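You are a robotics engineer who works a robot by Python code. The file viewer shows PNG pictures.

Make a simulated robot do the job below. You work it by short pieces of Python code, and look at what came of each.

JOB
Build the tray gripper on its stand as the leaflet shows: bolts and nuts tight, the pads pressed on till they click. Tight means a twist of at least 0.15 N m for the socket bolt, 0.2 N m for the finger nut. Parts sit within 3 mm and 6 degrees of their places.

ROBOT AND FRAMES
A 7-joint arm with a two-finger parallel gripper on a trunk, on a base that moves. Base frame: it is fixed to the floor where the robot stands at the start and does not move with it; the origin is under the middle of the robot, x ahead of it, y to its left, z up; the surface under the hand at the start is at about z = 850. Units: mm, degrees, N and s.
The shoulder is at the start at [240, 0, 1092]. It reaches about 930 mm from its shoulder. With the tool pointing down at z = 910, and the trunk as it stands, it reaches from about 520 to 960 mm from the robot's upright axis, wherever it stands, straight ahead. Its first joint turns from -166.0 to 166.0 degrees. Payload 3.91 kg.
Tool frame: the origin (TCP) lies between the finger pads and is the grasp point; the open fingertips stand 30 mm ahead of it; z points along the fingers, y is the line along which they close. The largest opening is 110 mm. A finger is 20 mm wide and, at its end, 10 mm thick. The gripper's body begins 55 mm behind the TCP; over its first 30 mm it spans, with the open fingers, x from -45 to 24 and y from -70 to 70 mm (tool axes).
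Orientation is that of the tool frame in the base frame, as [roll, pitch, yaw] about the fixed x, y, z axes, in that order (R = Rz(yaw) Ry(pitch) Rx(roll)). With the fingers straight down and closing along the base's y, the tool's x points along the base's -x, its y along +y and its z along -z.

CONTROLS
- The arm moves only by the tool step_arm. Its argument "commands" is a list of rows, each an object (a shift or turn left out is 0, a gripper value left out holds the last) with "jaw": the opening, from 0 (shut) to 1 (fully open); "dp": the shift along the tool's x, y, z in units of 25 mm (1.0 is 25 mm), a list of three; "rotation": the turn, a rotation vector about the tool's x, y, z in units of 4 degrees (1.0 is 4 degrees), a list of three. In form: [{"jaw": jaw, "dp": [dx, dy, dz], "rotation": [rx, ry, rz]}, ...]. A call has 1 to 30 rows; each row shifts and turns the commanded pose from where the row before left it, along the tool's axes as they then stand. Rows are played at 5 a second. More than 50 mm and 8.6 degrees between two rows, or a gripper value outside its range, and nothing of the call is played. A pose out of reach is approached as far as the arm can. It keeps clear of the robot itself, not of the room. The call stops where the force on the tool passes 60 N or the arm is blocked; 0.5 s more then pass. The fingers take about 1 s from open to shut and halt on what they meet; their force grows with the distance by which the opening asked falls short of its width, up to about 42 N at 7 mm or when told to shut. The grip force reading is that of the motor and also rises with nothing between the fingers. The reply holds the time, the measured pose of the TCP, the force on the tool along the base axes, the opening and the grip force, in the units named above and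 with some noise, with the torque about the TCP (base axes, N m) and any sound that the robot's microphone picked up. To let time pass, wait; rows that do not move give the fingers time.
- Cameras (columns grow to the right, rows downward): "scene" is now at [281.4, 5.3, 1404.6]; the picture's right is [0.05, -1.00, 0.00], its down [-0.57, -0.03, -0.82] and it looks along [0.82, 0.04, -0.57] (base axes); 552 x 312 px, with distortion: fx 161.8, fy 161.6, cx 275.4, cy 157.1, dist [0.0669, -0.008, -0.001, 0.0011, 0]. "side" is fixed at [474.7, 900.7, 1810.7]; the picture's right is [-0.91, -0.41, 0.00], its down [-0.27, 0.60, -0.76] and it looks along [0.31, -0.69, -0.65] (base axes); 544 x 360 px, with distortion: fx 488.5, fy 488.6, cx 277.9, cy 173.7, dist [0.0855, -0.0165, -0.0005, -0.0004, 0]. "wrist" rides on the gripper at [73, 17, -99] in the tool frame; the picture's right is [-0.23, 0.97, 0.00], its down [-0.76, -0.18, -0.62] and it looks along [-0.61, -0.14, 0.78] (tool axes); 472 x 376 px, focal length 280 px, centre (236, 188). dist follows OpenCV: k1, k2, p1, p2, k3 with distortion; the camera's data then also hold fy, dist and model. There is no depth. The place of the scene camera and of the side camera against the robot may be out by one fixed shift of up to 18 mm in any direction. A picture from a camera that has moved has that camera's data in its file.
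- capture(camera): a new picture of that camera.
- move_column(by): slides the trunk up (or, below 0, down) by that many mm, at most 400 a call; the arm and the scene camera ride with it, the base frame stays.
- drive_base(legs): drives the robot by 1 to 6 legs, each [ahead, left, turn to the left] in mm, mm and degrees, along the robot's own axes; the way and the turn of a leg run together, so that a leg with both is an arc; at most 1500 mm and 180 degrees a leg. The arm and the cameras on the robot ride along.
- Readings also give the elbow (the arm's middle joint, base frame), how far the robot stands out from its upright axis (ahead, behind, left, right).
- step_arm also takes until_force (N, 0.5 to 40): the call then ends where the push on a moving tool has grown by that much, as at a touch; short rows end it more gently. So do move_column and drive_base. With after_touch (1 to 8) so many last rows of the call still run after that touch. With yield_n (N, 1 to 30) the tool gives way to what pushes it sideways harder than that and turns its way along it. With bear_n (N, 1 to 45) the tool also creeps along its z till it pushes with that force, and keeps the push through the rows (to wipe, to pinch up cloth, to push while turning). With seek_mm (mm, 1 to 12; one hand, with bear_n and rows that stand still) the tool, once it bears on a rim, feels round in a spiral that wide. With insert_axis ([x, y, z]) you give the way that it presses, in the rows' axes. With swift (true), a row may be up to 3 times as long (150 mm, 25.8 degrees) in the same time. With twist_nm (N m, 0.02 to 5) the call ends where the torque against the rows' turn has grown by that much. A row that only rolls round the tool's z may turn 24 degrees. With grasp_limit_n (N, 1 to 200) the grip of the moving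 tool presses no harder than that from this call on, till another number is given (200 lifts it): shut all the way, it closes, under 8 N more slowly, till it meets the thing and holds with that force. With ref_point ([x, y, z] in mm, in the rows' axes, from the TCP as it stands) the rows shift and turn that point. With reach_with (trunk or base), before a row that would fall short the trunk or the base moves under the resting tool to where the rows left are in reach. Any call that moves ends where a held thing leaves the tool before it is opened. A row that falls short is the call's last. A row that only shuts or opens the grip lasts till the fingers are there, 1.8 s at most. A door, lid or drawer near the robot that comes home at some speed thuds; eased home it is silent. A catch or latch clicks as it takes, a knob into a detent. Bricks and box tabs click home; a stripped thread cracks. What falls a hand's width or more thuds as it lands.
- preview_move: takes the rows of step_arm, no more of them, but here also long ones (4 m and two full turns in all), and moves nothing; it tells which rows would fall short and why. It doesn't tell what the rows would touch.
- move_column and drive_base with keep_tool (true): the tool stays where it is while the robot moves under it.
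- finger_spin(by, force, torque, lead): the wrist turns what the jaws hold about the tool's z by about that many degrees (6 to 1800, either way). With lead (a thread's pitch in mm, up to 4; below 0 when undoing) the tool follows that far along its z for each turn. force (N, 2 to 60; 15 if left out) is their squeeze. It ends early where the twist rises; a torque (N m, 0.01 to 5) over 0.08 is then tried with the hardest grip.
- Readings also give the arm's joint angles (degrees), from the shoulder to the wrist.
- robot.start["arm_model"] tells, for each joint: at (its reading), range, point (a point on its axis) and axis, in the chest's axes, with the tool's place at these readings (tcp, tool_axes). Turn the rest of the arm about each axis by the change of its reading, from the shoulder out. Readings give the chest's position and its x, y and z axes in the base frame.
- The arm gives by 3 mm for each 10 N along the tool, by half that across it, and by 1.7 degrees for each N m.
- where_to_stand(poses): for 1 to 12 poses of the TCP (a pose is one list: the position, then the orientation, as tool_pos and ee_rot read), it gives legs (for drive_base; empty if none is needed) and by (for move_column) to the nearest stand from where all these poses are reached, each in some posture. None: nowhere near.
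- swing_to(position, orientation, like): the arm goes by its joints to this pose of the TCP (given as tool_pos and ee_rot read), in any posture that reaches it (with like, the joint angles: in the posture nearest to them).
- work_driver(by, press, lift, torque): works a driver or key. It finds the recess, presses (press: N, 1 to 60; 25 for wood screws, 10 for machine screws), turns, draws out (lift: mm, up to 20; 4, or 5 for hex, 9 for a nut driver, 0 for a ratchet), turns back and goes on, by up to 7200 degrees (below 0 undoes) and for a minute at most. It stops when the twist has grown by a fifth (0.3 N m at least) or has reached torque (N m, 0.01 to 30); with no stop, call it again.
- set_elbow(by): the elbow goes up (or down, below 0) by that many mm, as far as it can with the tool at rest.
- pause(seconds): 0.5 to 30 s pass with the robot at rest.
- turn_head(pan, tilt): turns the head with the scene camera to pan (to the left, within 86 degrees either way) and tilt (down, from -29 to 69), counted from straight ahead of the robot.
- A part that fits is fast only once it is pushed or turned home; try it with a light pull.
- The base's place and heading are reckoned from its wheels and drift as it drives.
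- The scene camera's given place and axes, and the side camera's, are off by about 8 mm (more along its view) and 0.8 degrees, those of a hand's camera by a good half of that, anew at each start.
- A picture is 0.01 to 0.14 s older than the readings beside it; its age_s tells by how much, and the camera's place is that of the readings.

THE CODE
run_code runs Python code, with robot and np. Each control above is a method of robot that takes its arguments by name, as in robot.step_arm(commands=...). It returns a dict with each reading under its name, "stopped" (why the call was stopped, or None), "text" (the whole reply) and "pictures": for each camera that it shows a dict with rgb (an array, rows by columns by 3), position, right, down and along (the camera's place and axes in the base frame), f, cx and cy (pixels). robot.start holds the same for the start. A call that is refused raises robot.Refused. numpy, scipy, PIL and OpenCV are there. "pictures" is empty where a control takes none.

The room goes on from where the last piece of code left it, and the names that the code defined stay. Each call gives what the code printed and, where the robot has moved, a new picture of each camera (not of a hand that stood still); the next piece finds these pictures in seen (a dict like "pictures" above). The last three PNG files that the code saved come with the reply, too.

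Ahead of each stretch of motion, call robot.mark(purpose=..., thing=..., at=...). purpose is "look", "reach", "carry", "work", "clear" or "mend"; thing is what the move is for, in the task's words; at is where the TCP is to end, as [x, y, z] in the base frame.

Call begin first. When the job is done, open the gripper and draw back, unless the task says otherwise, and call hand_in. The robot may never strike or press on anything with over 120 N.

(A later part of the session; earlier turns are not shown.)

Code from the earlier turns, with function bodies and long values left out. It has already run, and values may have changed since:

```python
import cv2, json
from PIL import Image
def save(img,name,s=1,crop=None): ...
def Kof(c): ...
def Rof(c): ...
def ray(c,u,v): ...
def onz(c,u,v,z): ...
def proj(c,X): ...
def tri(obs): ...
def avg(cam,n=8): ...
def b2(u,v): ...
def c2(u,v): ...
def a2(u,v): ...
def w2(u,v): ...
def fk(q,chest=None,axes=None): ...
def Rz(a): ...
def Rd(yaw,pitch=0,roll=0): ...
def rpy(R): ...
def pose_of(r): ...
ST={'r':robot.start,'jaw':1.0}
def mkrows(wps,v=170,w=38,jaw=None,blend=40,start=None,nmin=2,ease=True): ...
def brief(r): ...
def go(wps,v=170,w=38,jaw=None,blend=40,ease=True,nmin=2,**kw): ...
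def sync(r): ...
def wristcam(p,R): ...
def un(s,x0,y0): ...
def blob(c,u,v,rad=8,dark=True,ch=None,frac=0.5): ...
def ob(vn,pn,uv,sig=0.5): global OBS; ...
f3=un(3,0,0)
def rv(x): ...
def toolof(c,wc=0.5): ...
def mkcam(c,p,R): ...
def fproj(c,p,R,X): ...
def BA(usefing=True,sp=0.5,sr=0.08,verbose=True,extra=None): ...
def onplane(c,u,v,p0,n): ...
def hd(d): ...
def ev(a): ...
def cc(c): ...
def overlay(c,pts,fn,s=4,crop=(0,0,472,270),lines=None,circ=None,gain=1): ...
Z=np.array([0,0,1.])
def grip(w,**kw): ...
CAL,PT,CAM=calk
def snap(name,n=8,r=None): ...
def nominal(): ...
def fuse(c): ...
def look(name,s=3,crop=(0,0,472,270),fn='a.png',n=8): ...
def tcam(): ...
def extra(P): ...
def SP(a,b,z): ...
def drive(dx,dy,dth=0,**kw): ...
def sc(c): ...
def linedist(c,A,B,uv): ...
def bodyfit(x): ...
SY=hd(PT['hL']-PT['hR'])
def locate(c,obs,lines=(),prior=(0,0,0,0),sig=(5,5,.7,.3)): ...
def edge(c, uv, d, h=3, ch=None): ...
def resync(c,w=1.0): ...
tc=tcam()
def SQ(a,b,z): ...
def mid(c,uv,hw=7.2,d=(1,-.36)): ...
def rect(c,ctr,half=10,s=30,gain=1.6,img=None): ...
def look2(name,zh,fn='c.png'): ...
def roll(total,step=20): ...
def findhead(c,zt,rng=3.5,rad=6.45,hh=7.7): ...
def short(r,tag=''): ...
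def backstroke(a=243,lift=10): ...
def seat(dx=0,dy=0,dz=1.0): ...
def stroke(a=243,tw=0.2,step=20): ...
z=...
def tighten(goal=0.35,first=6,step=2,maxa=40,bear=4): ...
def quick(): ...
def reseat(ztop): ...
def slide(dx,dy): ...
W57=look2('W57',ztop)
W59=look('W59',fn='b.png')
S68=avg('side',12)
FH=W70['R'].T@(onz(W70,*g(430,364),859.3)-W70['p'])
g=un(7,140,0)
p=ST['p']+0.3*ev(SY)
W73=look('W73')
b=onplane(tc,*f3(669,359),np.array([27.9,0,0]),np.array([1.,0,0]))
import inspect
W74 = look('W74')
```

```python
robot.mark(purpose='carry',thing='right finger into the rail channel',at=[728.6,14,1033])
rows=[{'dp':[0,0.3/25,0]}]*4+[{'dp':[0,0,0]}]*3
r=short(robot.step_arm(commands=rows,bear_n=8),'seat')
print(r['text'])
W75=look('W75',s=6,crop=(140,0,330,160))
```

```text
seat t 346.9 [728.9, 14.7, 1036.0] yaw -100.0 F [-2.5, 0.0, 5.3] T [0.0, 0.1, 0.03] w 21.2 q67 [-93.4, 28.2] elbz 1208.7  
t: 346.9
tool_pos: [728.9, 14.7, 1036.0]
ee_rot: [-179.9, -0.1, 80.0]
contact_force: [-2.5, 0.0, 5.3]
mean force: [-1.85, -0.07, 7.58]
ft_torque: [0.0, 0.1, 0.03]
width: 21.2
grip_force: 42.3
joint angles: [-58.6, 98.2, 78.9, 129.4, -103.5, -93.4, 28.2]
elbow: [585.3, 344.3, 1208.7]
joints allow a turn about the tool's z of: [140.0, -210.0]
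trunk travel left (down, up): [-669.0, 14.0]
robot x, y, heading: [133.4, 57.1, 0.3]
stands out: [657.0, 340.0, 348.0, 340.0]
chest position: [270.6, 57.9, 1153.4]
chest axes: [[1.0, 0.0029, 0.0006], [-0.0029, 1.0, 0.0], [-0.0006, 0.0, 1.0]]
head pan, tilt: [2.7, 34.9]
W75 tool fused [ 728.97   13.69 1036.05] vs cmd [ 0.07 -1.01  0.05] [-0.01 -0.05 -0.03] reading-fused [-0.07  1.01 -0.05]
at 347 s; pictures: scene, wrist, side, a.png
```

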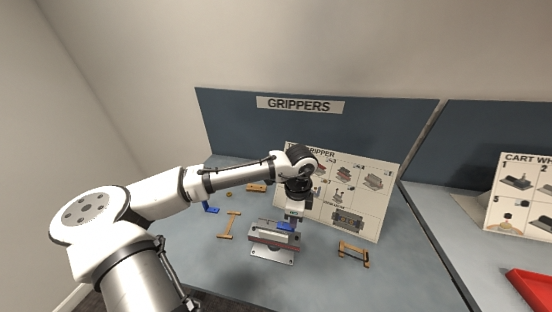

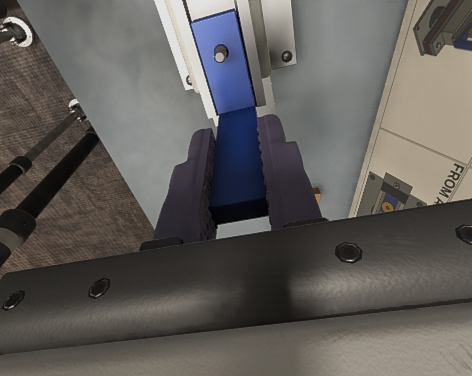

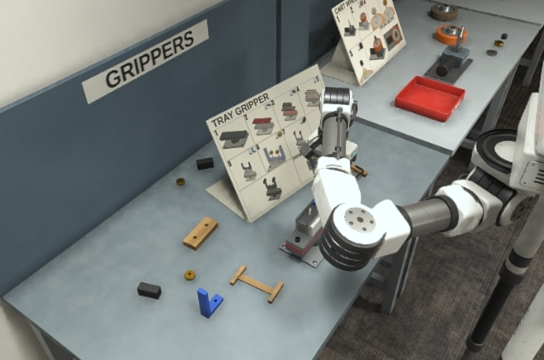

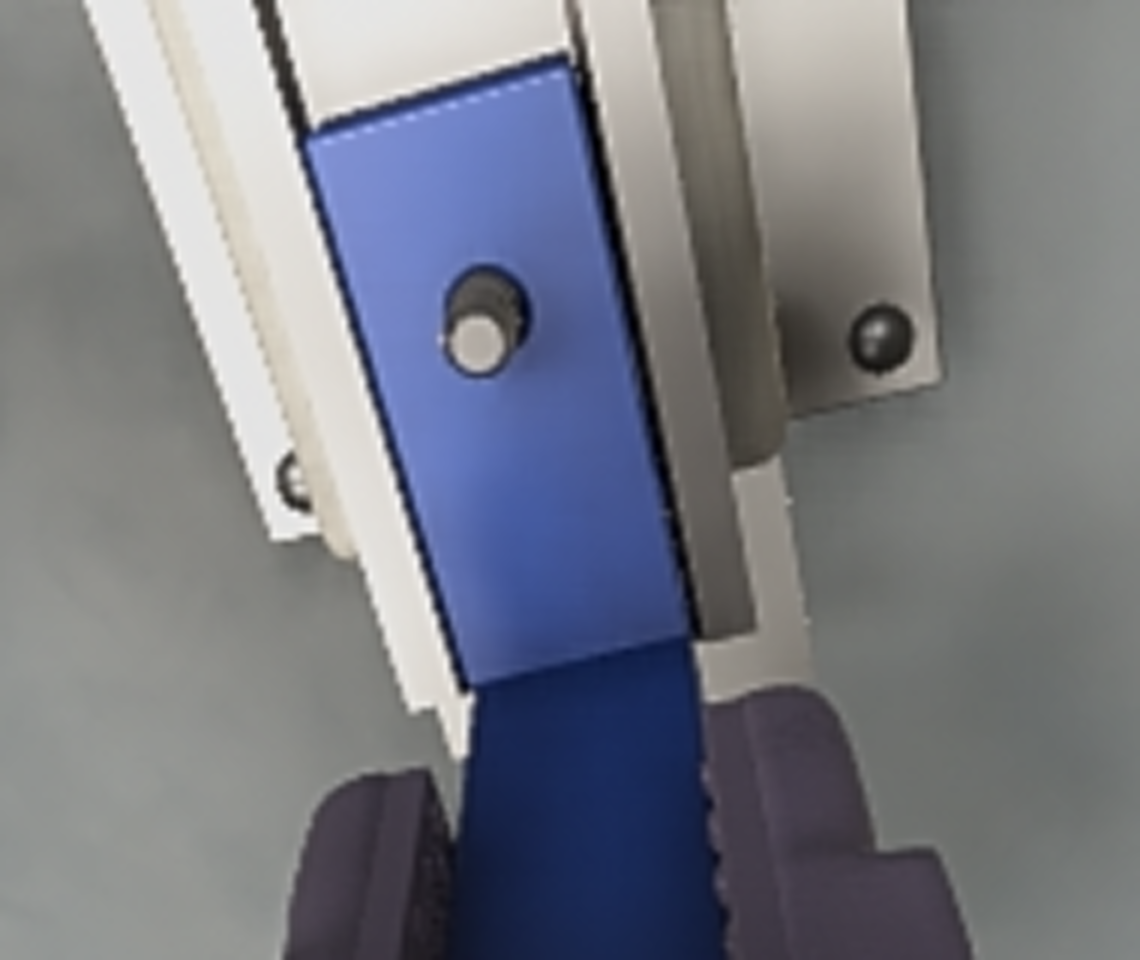

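```python
for k,c in CAM.items():
    try:
        print(k,c['p'],round(float(hd(-c['R'][:,0])),1), proj(c,SQ(-24,-.7,967))[0], proj(c,SQ(24,-.7,967))[0])
    except Exception as e: print(k,e)
```

```text
W0 [ 532.29 -296.66 1164.19] -0.0 [546.98 157.41] [587.32 155.61]
W1 [ 706.43 -172.1  1096.08] -11.7 [ 789.76 -300.02] [ 981.02 -370.25]
W2 [ 758.92   85.01 1000.44] -8.2 [156.05 117.44] [251.54  98.96]
W3 [778.14 269.06 985.47] -4.9 [-175.22  195.39] [-95.48 185.4 ]
S0 'p'
C3 'p'
C0 'p'
W4 [811.59 261.45 909.62] -4.5 [-677.03  278.9 ] [-523.95  262.29]
W5 [812.77 260.38 891.24] -4.5 [-903.52  357.1 ] [-733.28  344.2 ]
W6 [741.36  74.86 951.92] 79.8 [229.27 140.25] [256.36 236.01]
W7 [740.12  75.54 945.52] 79.9 [226.61 148.68] [255.33 246.27]
W8 [740.83  75.95 930.12] 79.9 [225.78 177.76] [258.22 278.71]
W9 [ 873.88  109.98 1013.89] -3.0 [ -84.15 -244.03] [  72.15 -275.31]
W10 [1122.59  198.03 1012.28] -2.7 [1509.53 1700.99] [1210.52 1642.69]
W11 [1161.28  196.71  903.75] -2.3 [663.41 617.53] [576.97 616.59]
W12 [1161.35  196.82  903.71] -2.3 [663.29 617.25] [576.91 616.31]
W13 [ 990.46  170.07 1014.85] -2.2 [-2299.73 -2635.67] [-1921.66 -3128.74]
W14 [812.48  85.93 999.14] 79.8 [392.24 -13.3 ] [380.78 106.03]
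W15 [736.59  78.18 974.49] 79.7 [215.84 108.85] [242.49 198.74]
W16 [737.95  76.03 961.86] 80.2 [220.69 127.11] [247.35 219.16]
W17 [737.86  76.02 961.83] 80.2 [220.46 127.26] [247.17 219.28]
W18 [ 737.63   75.65 1026.14] 80.0 [225.08  71.97] [243.78 147.37]
W19 [1012.08  207.5   925.54] 24.9 [493.62 770.77] [389.98 799.3 ]
W20 [1013.43  206.77  907.52] 25.1 [458.73 680.53] [365.06 695.17]
W21 [ 999.32  198.86 1000.52] 25.1 [ 936.49 2186.65] [ 746.09 2946.62]
W22 [724.33  -0.03 978.53] 79.8 [256.94 234.4 ] [270.05 281.45]
W23 [724.87   1.04 954.24] 79.8 [260.26 269.2 ] [274.39 315.83]
W24 [724.02  -7.79 988.77] 79.7 [260.36 229.74] [272.32 274.47]
W25 [1009.52  156.08  927.57] -99.8 [-38.18 419.4 ] [-97.15 400.78]
W26 [752.22 147.29 977.94] -100.1 [269.96 280.15] [256.88 232.55]
W27 [751.26 149.08 956.11] -100.1 [276.04 312.64] [262.64 266.31]
W28 [ 750.52  155.57 1000.32] -100.1 [272.71 259.14] [261.66 213.91]
W29 [ 703.56 -208.66  928.75] -107.3 [ -276.36 -1038.7 ] [ -418.53 -1426.64]
W30 [ 702.52 -211.84  886.18] -109.0 [-2366.02 -5183.78] [ -5227.32 -11516.38]
W31 [ 702.66 -210.97  946.21] -109.0 [-183.33 -767.54] [ -290.   -1038.23]
W32 [993.79 213.01 944.05] -15.1 [1532.21 -309.74] [1096.55 -186.65]
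W33 [995.26 212.83 921.3 ] -15.0 [1538.74 -448.94] [1094.1  -299.12]
W34 [995.26 212.78 921.29] -15.1 [1537.63 -448.  ] [1093.33 -298.23]
W35 [1020.37  226.53  986.26] -105.3 [ 99.09 331.65] [ 70.39 320.71]
W36 [1017.94  218.63  941.48] -105.3 [ 83.85 373.76] [ 49.49 366.63]
W37 [ 992.24  224.04 1036.25] -100.2 [ 97.62 315.96] [ 74.53 294.86]
W38 [ 753.    146.69 1027.66] -100.2 [263.08 225.08] [251.45 178.95]
W39 [ 751.67  150.67 1028.82] -100.2 [266.07 226.62] [255.   181.42]
W40 [ 750.26  151.06 1020.52] 20.8 [42.15 65.97] [140.16  93.85]
W41 [ 751.97  149.46 1024.11] 20.8 [54.05 61.25] [147.87  89.4 ]
W42 [ 751.29  150.32 1020.2 ] 20.8 [48.71 64.44] [144.56  92.86]
W43 [ 752.64  149.12 1018.8 ] 20.7 [48.73 63.14] [145.8   91.92]
W44 [ 750.09  147.9  1014.94] 170.9 [426.4   83.45] [329.94 102.52]
W45 [ 751.35  148.55 1022.37] 54.1 [ 86.09 -57.13] [172.54  43.09]
W46 [ 751.13  150.36 1013.73] 54.0 [ 71.21 -62.02] [165.49  44.69]
W47 [ 752.25  149.22 1018.09] 53.8 [ 79.66 -60.96] [170.2   42.69]
W48 [ 751.47  148.5  1010.78] -77.8 [217.18 244.38] [225.67 197.25]
W49 [ 751.24  148.67 1010.13] -94.2 [254.07 245.33] [247.72 198.12]
W50 [ 750.88  148.4  1023.89] -89.4 [243.22 231.56] [241.32 184.79]
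W51 [ 726.43   -0.66 1027.95] 42.1 [298.58 159.06] [343.34 193.54]
W52 [ 725.1    -0.38 1021.41] 42.2 [298.85 165.7 ] [344.54 200.32]
W53 [ 725.05   -0.4  1019.93] 52.2 [288.6  175.16] [325.04 214.43]
W54 [ 724.75   -2.09 1014.45] 164.2 [152.67 150.55] [ 85.59 171.63]
W55 [ 725.79    0.25 1018.06] 47.9 [293.92 172.67] [334.83 210.58]
W56 [ 725.73   -0.37 1017.59] 48.1 [294.2  173.57] [334.81 211.37]
W57 [ 724.79   -0.29 1010.91] 32.9 [311.45 166.87] [368.28 196.71]
W58 [ 724.78   -1.06 1011.24] 13.9 [327.38 143.03] [403.26 155.96]
W59 [ 724.28   -1.34 1024.85] 19.2 [318.72 139.74] [385.37 157.6 ]
W60 [1014.37  205.42  963.24] -105.2 [ 67.14 390.5 ] [ 31.92 374.19]
W61 [1011.78  205.93  942.31] -105.2 [ 59.47 415.59] [ 20.91 401.19]
W62 [1012.43  206.81  941.45] -105.2 [ 59.09 417.45] [ 20.46 403.22]
W63 [1014.3   205.6   995.72] -105.2 [ 80.94 355.38] [ 50.28 337.09]
W64 [996.26 224.02 920.94] 1.9 [1691.76 -247.38] [1227.8  -177.51]
W65 [985.52 226.37 995.31] -14.9 [1856.06  -70.36] [1300.88   20.15]
W66 [ 702.36 -213.04  898.2 ] -108.9 [ -998.18 -2439.56] [-1551.31 -3750.15]
W67 [ 701.5  -211.52  887.25] -108.9 [-1872.94 -4261.23] [-3500.28 -7980.94]
W68 [ 806.18 -424.92  985.24] -39.2 [-278.83  946.19] [-276.31  891.29]
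W69 [ 748.15 -395.04  982.08] -44.3 [-353.49  994.06] [-323.06  916.21]
W70 [ 745.7  -392.96  916.86] -44.3 [-178.78  679.28] [-178.89  662.46]
W71 [ 722.34   -5.55 1062.34] -100.1 [218.12  -5.45] [ 190.56 -127.53]
W72 [ 728.25   13.46 1059.04] -100.0 [222.62  34.71] [197.99 -70.6 ]
W73 [ 727.94   13.87 1036.14] -100.0 [221.75  43.55] [193.41 -75.04]
W74 [ 727.94   13.87 1036.14] -100.0 [221.75  43.55] [193.41 -75.04]
W75 [ 728.97   13.69 1036.05] -100.0 [220.22  44.03] [191.44 -74.35]
at 347 s; pictures: none, as the robot has not moved
```

```python
def railmodel(zf=967,zl=971.5,L=60,hw=11.5,b0=-.7):
    return [[SQ(-L,b0+s*hw,zf),SQ(L,b0+s*hw,zf)] for s in(-1,1)]
overlay(CAM['W58'],[SQ(-24,-.7,z) for z in (967,970,989)]+[SQ(24,-.7,z) for z in (967,970,989)],'a.png',s=6,crop=(230,70,472,250))
overlay(CAM['W54'],[SQ(-24,-.7,z) for z in (967,970,989)]+[SQ(24,-.7,z) for z in (967,970,989)],'b.png',s=6,crop=(10,70,252,250))
save(CAM['W18']['rgb'],'c.png',6,(140,0,330,220))
```

```text
at 347 s; pictures: a.png, b.png, c.png
```

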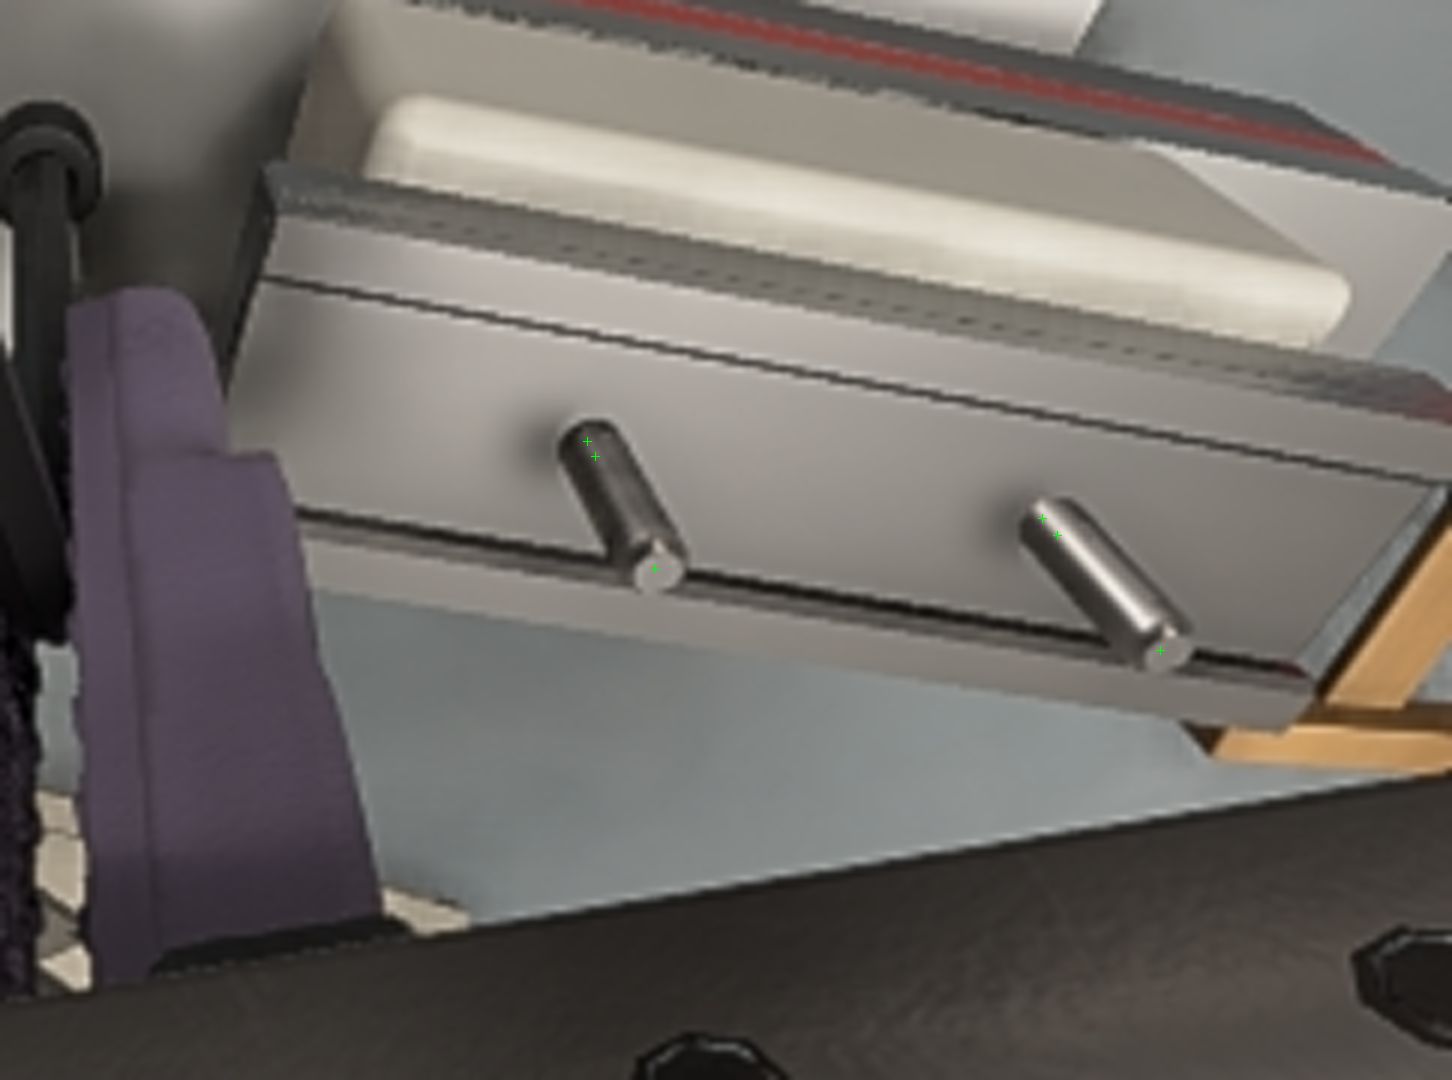

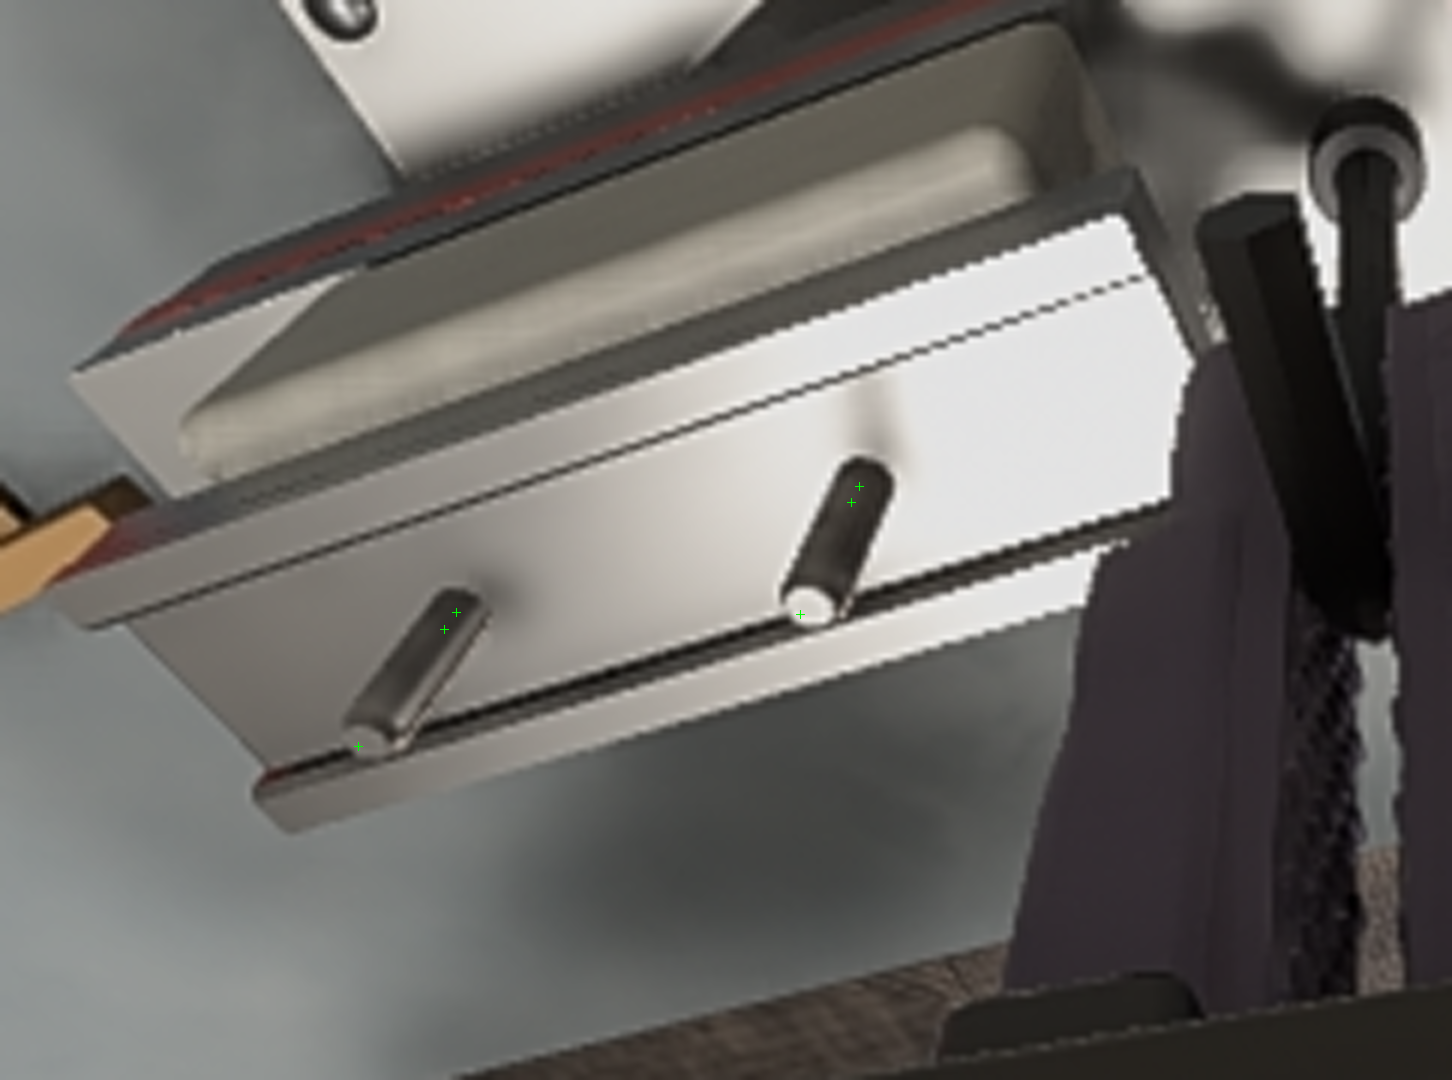

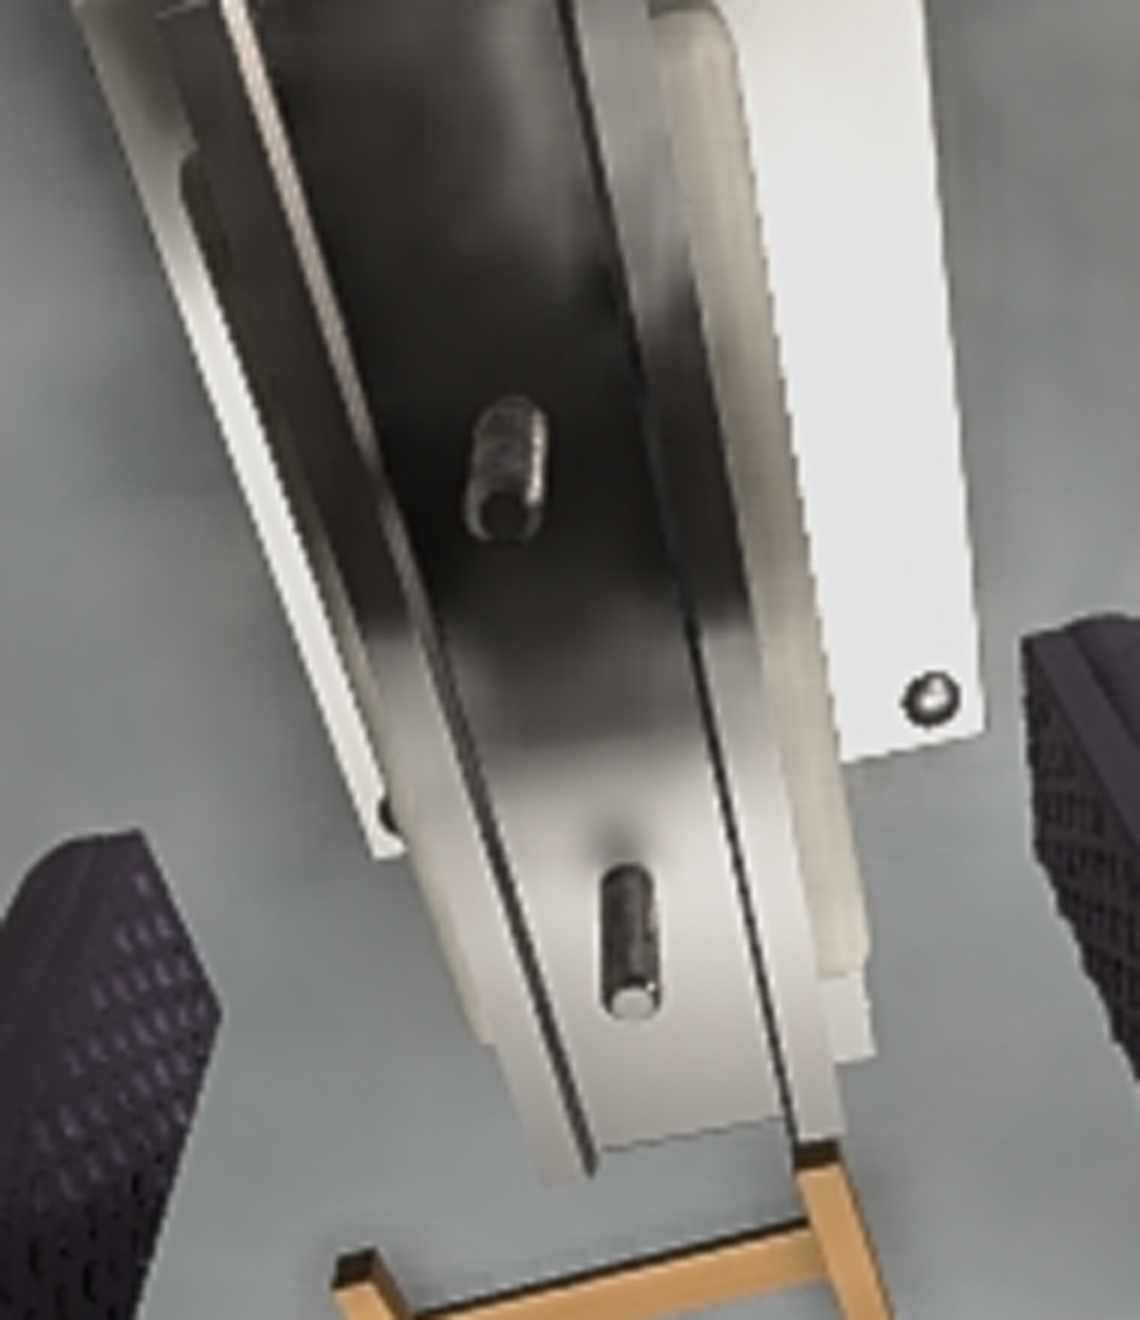

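```python
def ftavg(n=40):
    F=[];T=[];P=[]
    for i in range(n):
        r=robot.capture(camera='wrist');F.append(r['contact_force']);T.append(r['ft_torque']);P.append(r['tool_pos'])
    F=np.array(F);T=np.array(T)
    print('F',F.mean(0),F.std(0),'T mNm',T.mean(0)*1000,T.std(0)*1000,'P',np.mean(P,0),'t',r['t'])
    return F.mean(0),T.mean(0)
F,T=ftavg()
Ft=ST['R'].T@F;Tt=ST['R'].T@T*1000
print(Ft,Tt)
z=66.5
print('contact x',(z*Ft[0]-Tt[1])/Ft[2],'y',(Tt[0]+z*Ft[1])/Ft[2])
```

```text
Traceback (most recent call last):
  File "code88", line 8, in <module>
    F,T=ftavg()
        ~~~~~^^
  File "code88", line 4, in ftavg
    r=robot.capture(camera='wrist');F.append(r['contact_force']);T.append(r['ft_torque']);P.append(r['tool_pos'])
                                             ~^^^^^^^^^^^^^^^^^
KeyError: 'contact_force'
at 347 s; pictures: none, as the robot has not moved
```

```python
r=robot.capture(camera='wrist');print(r.keys());print(r['text']);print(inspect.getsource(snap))
save(CAM['W68']['rgb'],'a.png',3,(0,0,472,270))
save(CAM['W66']['rgb'],'b.png',3,(0,0,472,270))
sd=avg('side',16);print(type(sd))
save(sd['rgb'],'c.png',12,(130,255,250,335))
```

```text
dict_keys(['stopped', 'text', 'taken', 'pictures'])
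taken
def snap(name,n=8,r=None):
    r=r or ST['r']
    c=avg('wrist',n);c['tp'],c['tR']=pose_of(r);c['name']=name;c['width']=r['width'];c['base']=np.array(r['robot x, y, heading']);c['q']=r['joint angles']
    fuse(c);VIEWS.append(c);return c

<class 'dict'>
at 347 s; pictures: a.png, b.png, c.png
```

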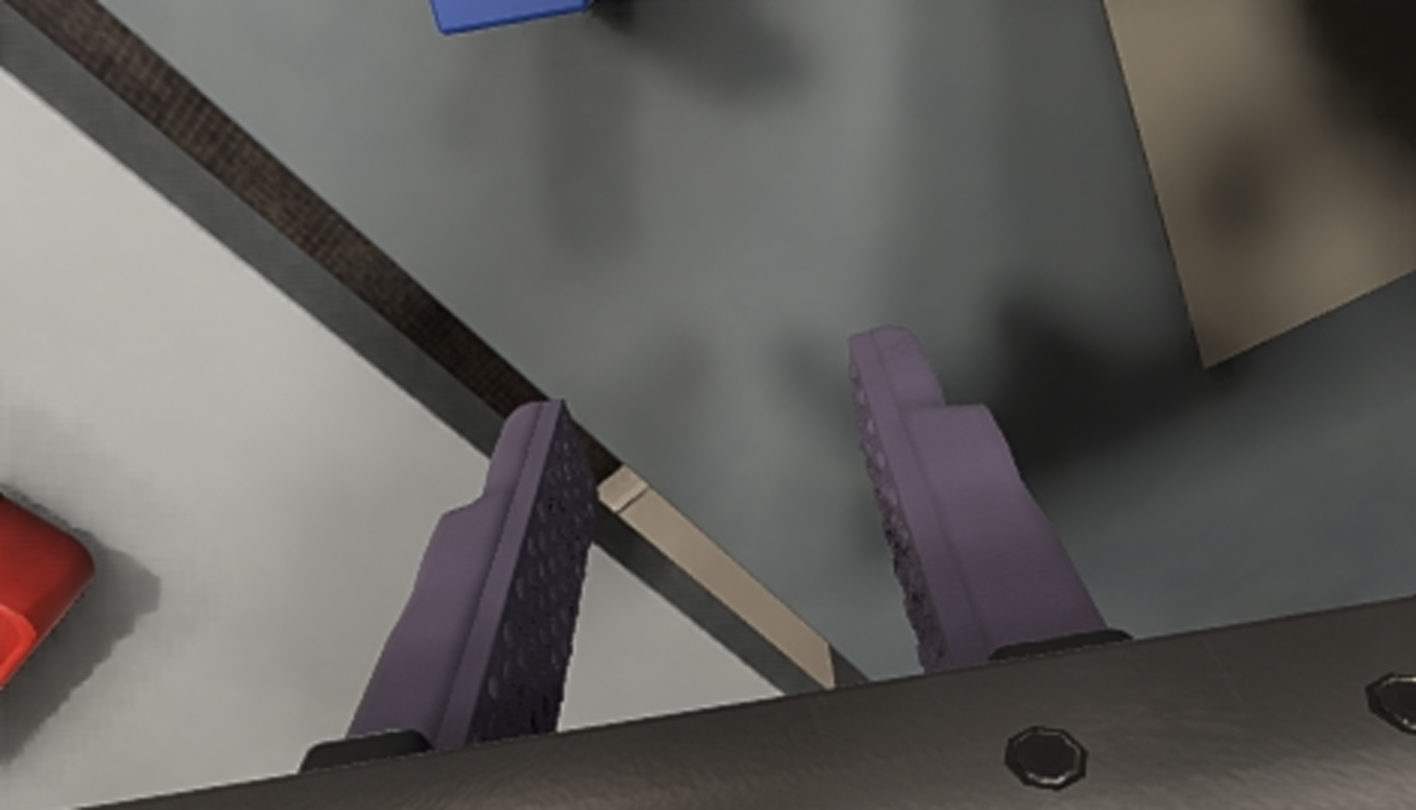

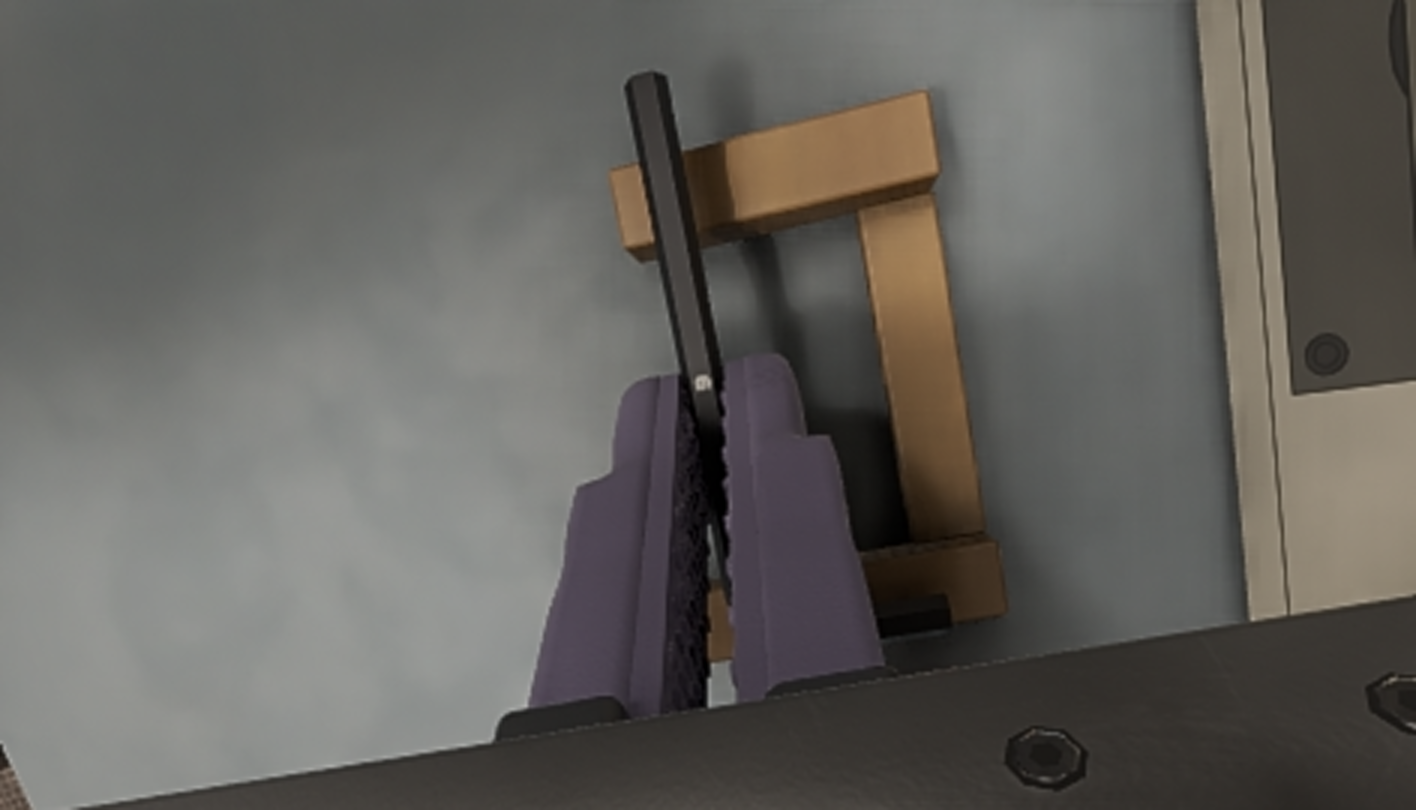

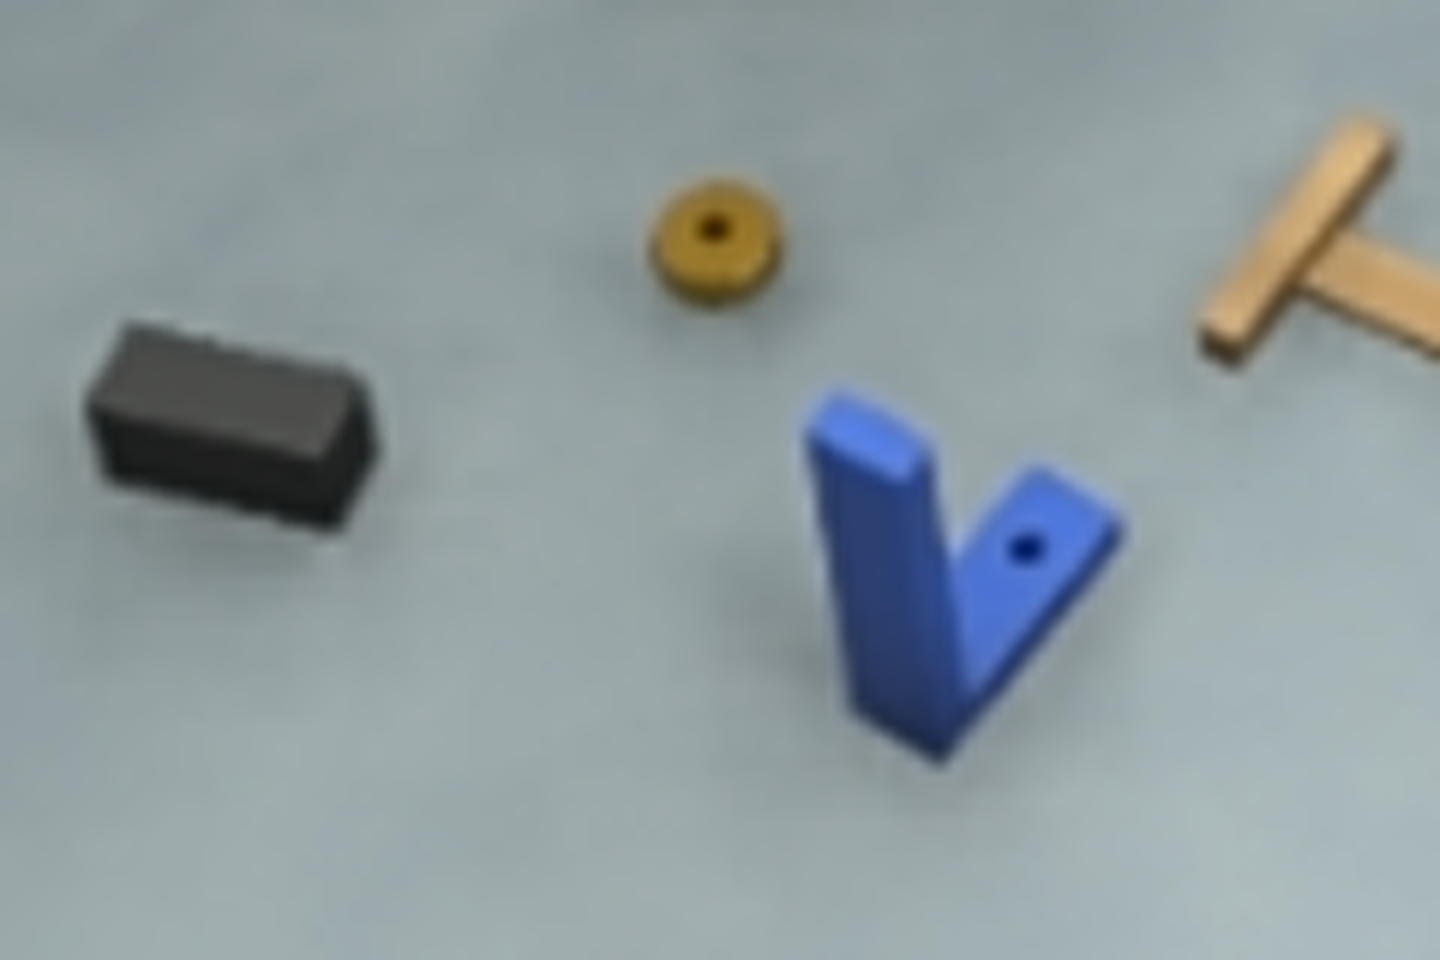

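```python
X=np.array([871,346,859.5])
for k,c in CAM.items():
    if 'p' not in c: continue
    uv=proj(c,X)[0];d=X-np.array(c['position'])
    if d@np.array(c['along'])>0 and -10<uv[0]<482 and -10<uv[1]<270: print(k,uv,d,np.linalg.norm(d))
```

```text
W3 [346.83 152.14] [ 159.58   56.18 -223.22] 280.09053673007065
W4 [393.64 165.51] [ 126.32   65.75 -147.54] 205.0546457343176
W5 [407.76 184.09] [ 126.21   64.32 -128.5 ] 191.25680268365085
W14 [270.91 265.01] [  84.84  325.99 -236.22] 411.4241178237847
W18 [225.93 264.81] [ 160.16  336.41 -262.86] 455.9815018651893
W40 [379.71 188.27] [ 191.45  207.86 -256.81] 381.8495932323557
W41 [385.14 190.3 ] [ 188.56  206.99 -261.56] 383.1591673706742
W42 [385.71 192.4 ] [ 189.44  206.07 -257.51] 380.3423313287421
W43 [387.33 192.56] [ 187.83  207.42 -256.27] 379.4429448611158
W45 [288.67 234.2 ] [ 172.03  244.07 -259.95] 395.90287964099633
W46 [288.87 237.88] [ 172.56  242.35 -251.1 ] 389.3085883122314
W47 [289.65 235.5 ] [ 171.28  243.46 -255.56] 392.3228925200681
W51 [385.58 263.44] [ 204.9   382.16 -265.62] 508.5150387397461
W52 [386.43 267.09] [ 206.4   381.97 -258.94] 505.52046156706274
W57 [431.53 257.4 ] [ 211.43  371.13 -248.73] 494.2740363934051
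at 347 s; pictures: none, as the robot has not moved
```

```python
save(CAM['W4']['rgb'],'a.png',8,(330,120,472,240))
save(CAM['W3']['rgb'],'b.png',8,(300,110,472,230))
```

```text
at 347 s; pictures: a.png, b.png
```

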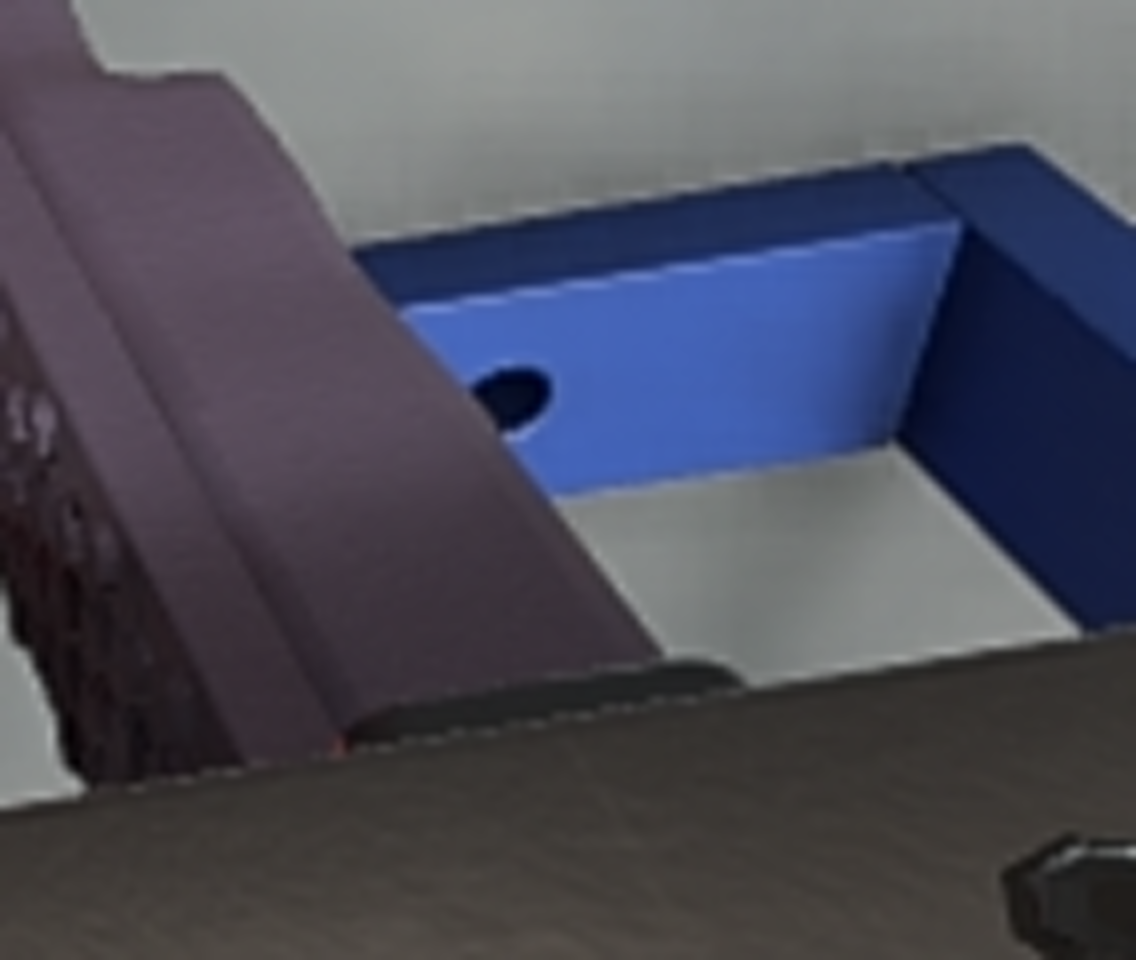

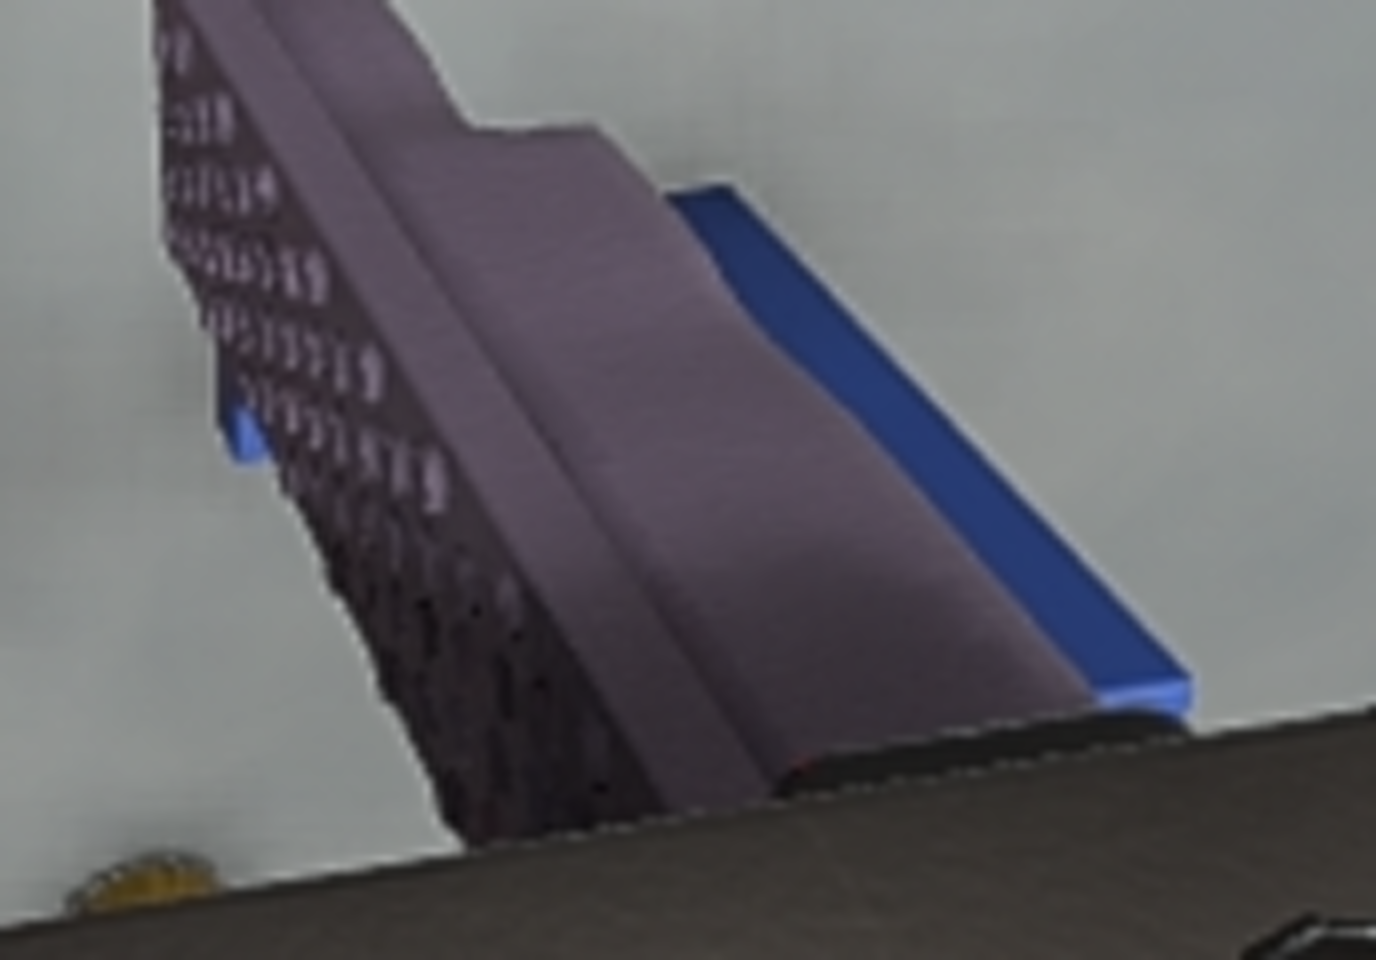

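```python
c=CAM['W4'];g=un(8,330,120)
zt=850.5
A=onz(c,*g(400,241),zt);B=onz(c,*g(880,165),zt);C=onz(c,*g(1026,143),zt)
print(A,B,C,hd(C-A))
n=np.cross(C-A,Z);n/=np.linalg.norm(n)
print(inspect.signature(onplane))
def isect(c,uv,P,n):
    r=ray(c,*uv);o=np.array(c['position']);return o+r*((P-o)@n)/(r@n)
for uv in [(450,303),(700,262),(940,222)]: print('top edge',isect(c,g(*uv),A,n))
for z in (858.5,859.5,860.5):
    print(z,'width',[(onz(c,*g(*uv),z)-A)@n for uv in [(580,494),(880,446)]],'hole',onz(c,*g(510,398),z),(onz(c,*g(510,398),z)-A)@n)
print('inner',isect(c,g(965,222),A,n),isect(c,g(1130,360),A,n),'outer',isect(c,g(1130,226),A,n))
c=CAM['W3'];g3=un(8,300,110)
C3=onz(c,*g3(730,183),zt);print(C3,isect(c,g3(1193,675),C3,n))
```

```text
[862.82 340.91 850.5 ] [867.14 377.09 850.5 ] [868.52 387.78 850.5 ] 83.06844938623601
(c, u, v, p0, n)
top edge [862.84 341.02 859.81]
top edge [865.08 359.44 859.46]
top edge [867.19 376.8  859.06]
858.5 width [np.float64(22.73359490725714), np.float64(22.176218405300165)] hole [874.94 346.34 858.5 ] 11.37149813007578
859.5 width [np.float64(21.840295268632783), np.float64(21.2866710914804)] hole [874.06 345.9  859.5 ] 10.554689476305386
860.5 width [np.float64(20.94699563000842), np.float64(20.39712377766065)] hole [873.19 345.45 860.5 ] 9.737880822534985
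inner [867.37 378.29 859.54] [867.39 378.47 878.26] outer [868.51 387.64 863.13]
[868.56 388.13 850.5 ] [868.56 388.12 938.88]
at 347 s; pictures: none, as the robot has not moved
```

```python
from scipy.ndimage import map_coordinates
def prof(c,a0,a1,z,bs):
    out=[]
    for b in bs:
        uv=proj(c,np.array([SQ(a,b,z) for a in np.linspace(a0,a1,12)]))
        out.append([map_coordinates(c['rgbf'][...,k],[uv[:,1],uv[:,0]],order=1).mean() for k in range(3)])
    return np.array(out)
def rectify(c,z,ar=(-70,0),br=(-26,26),s=20):
    a=np.arange(ar[0],ar[1],1/s);b=np.arange(br[0],br[1],1/s)
    O=SQ(0,0,z);ea=SQ(1,0,z)-O;eb=SQ(0,1,z)-O
    P=O+a[None,:,None]*ea+b[:,None,None]*eb
    uv=proj(c,P.reshape(-1,3)).reshape(len(b),len(a),2).astype(np.float32)
    return cv2.remap(c['rgb'],uv[...,0],uv[...,1],cv2.INTER_CUBIC)
ims=[rectify(CAM[k],972,s=10,ar=(-72,4)).transpose(1,0,2)[::-1] for k in ('W72','W74','W75')]
Image.fromarray(np.hstack(ims)).save('a.png')
```

```text
at 347 s; pictures: a.png
```

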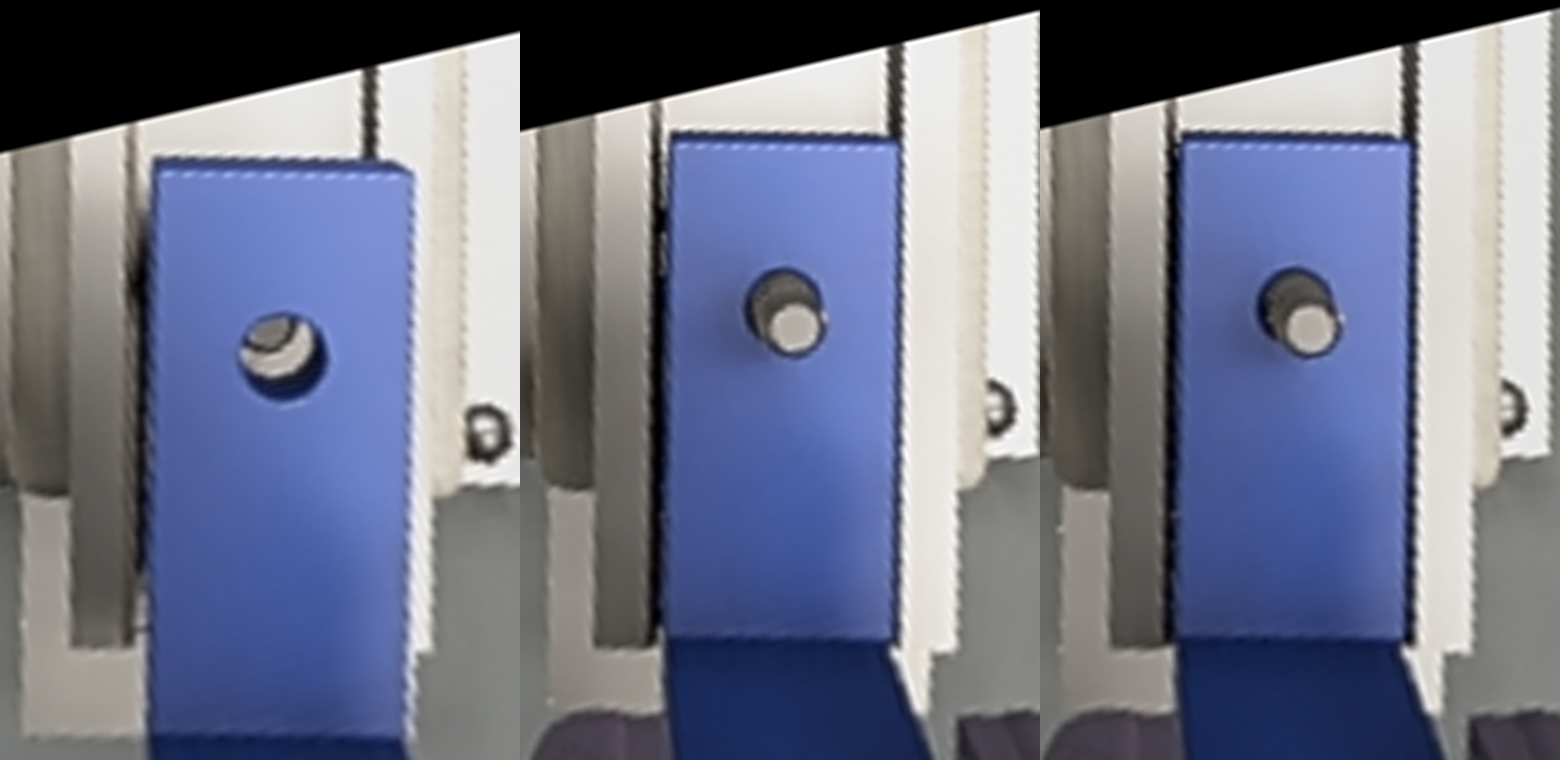

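```python
d=np.abs(sd['rgbf']-S68['rgbf']).mean(2);print('side diff near left parts',d[262:325,130:230].max())
robot.mark(purpose='clear',thing='right finger',at=[729,14,1100])
resync(W75);ST['p']=ST['p']-[0,0,2.3]
go([(ST['p']+[0,0,2.3],None)],jaw=46,nmin=3)
F1=np.array([871.3,346.2,859.5]);H1=83.2
U1=F1+36.2*ev(H1)
tgt=np.array([U1[0],U1[1],983])
wps=[([729,14,1102],Rd(-100),140),([780,160,1104],Rd(-20)),([U1[0]-8,U1[1]-25,1030],Rd(H1-8)),(tgt,Rd(H1),120)]
rows,path=mkrows(wps,170,40)
print(len(rows),robot.preview_move(commands=rows[:30])['text'])
```

```text
side diff near left parts 10.076388888888886
t 348.2 pos [729.8, 13.2, 1035.2] rot [-179.9, -0.1, 79.9] F [-0.1, 0.2, 0.4] T [-0.03, -0.01, 0.01] w 46.1 g 0.1 
  q [-58.4, 98.2, 78.9, 129.3, -103.5, -93.4, 28.2] elb [585.6, 344.9, 1211.3] base [133.4, 57.1, 0.3] chest z 1153.4 stopped: None
  >> joints allow a turn about the tool's z of: [140.0, -210.0]
  err [ 0.83 -0.49 -0.85] [ 0.01  0.05 -0.07]
29 every row is in reach
at 348 s; pictures: scene, wrist, side
```

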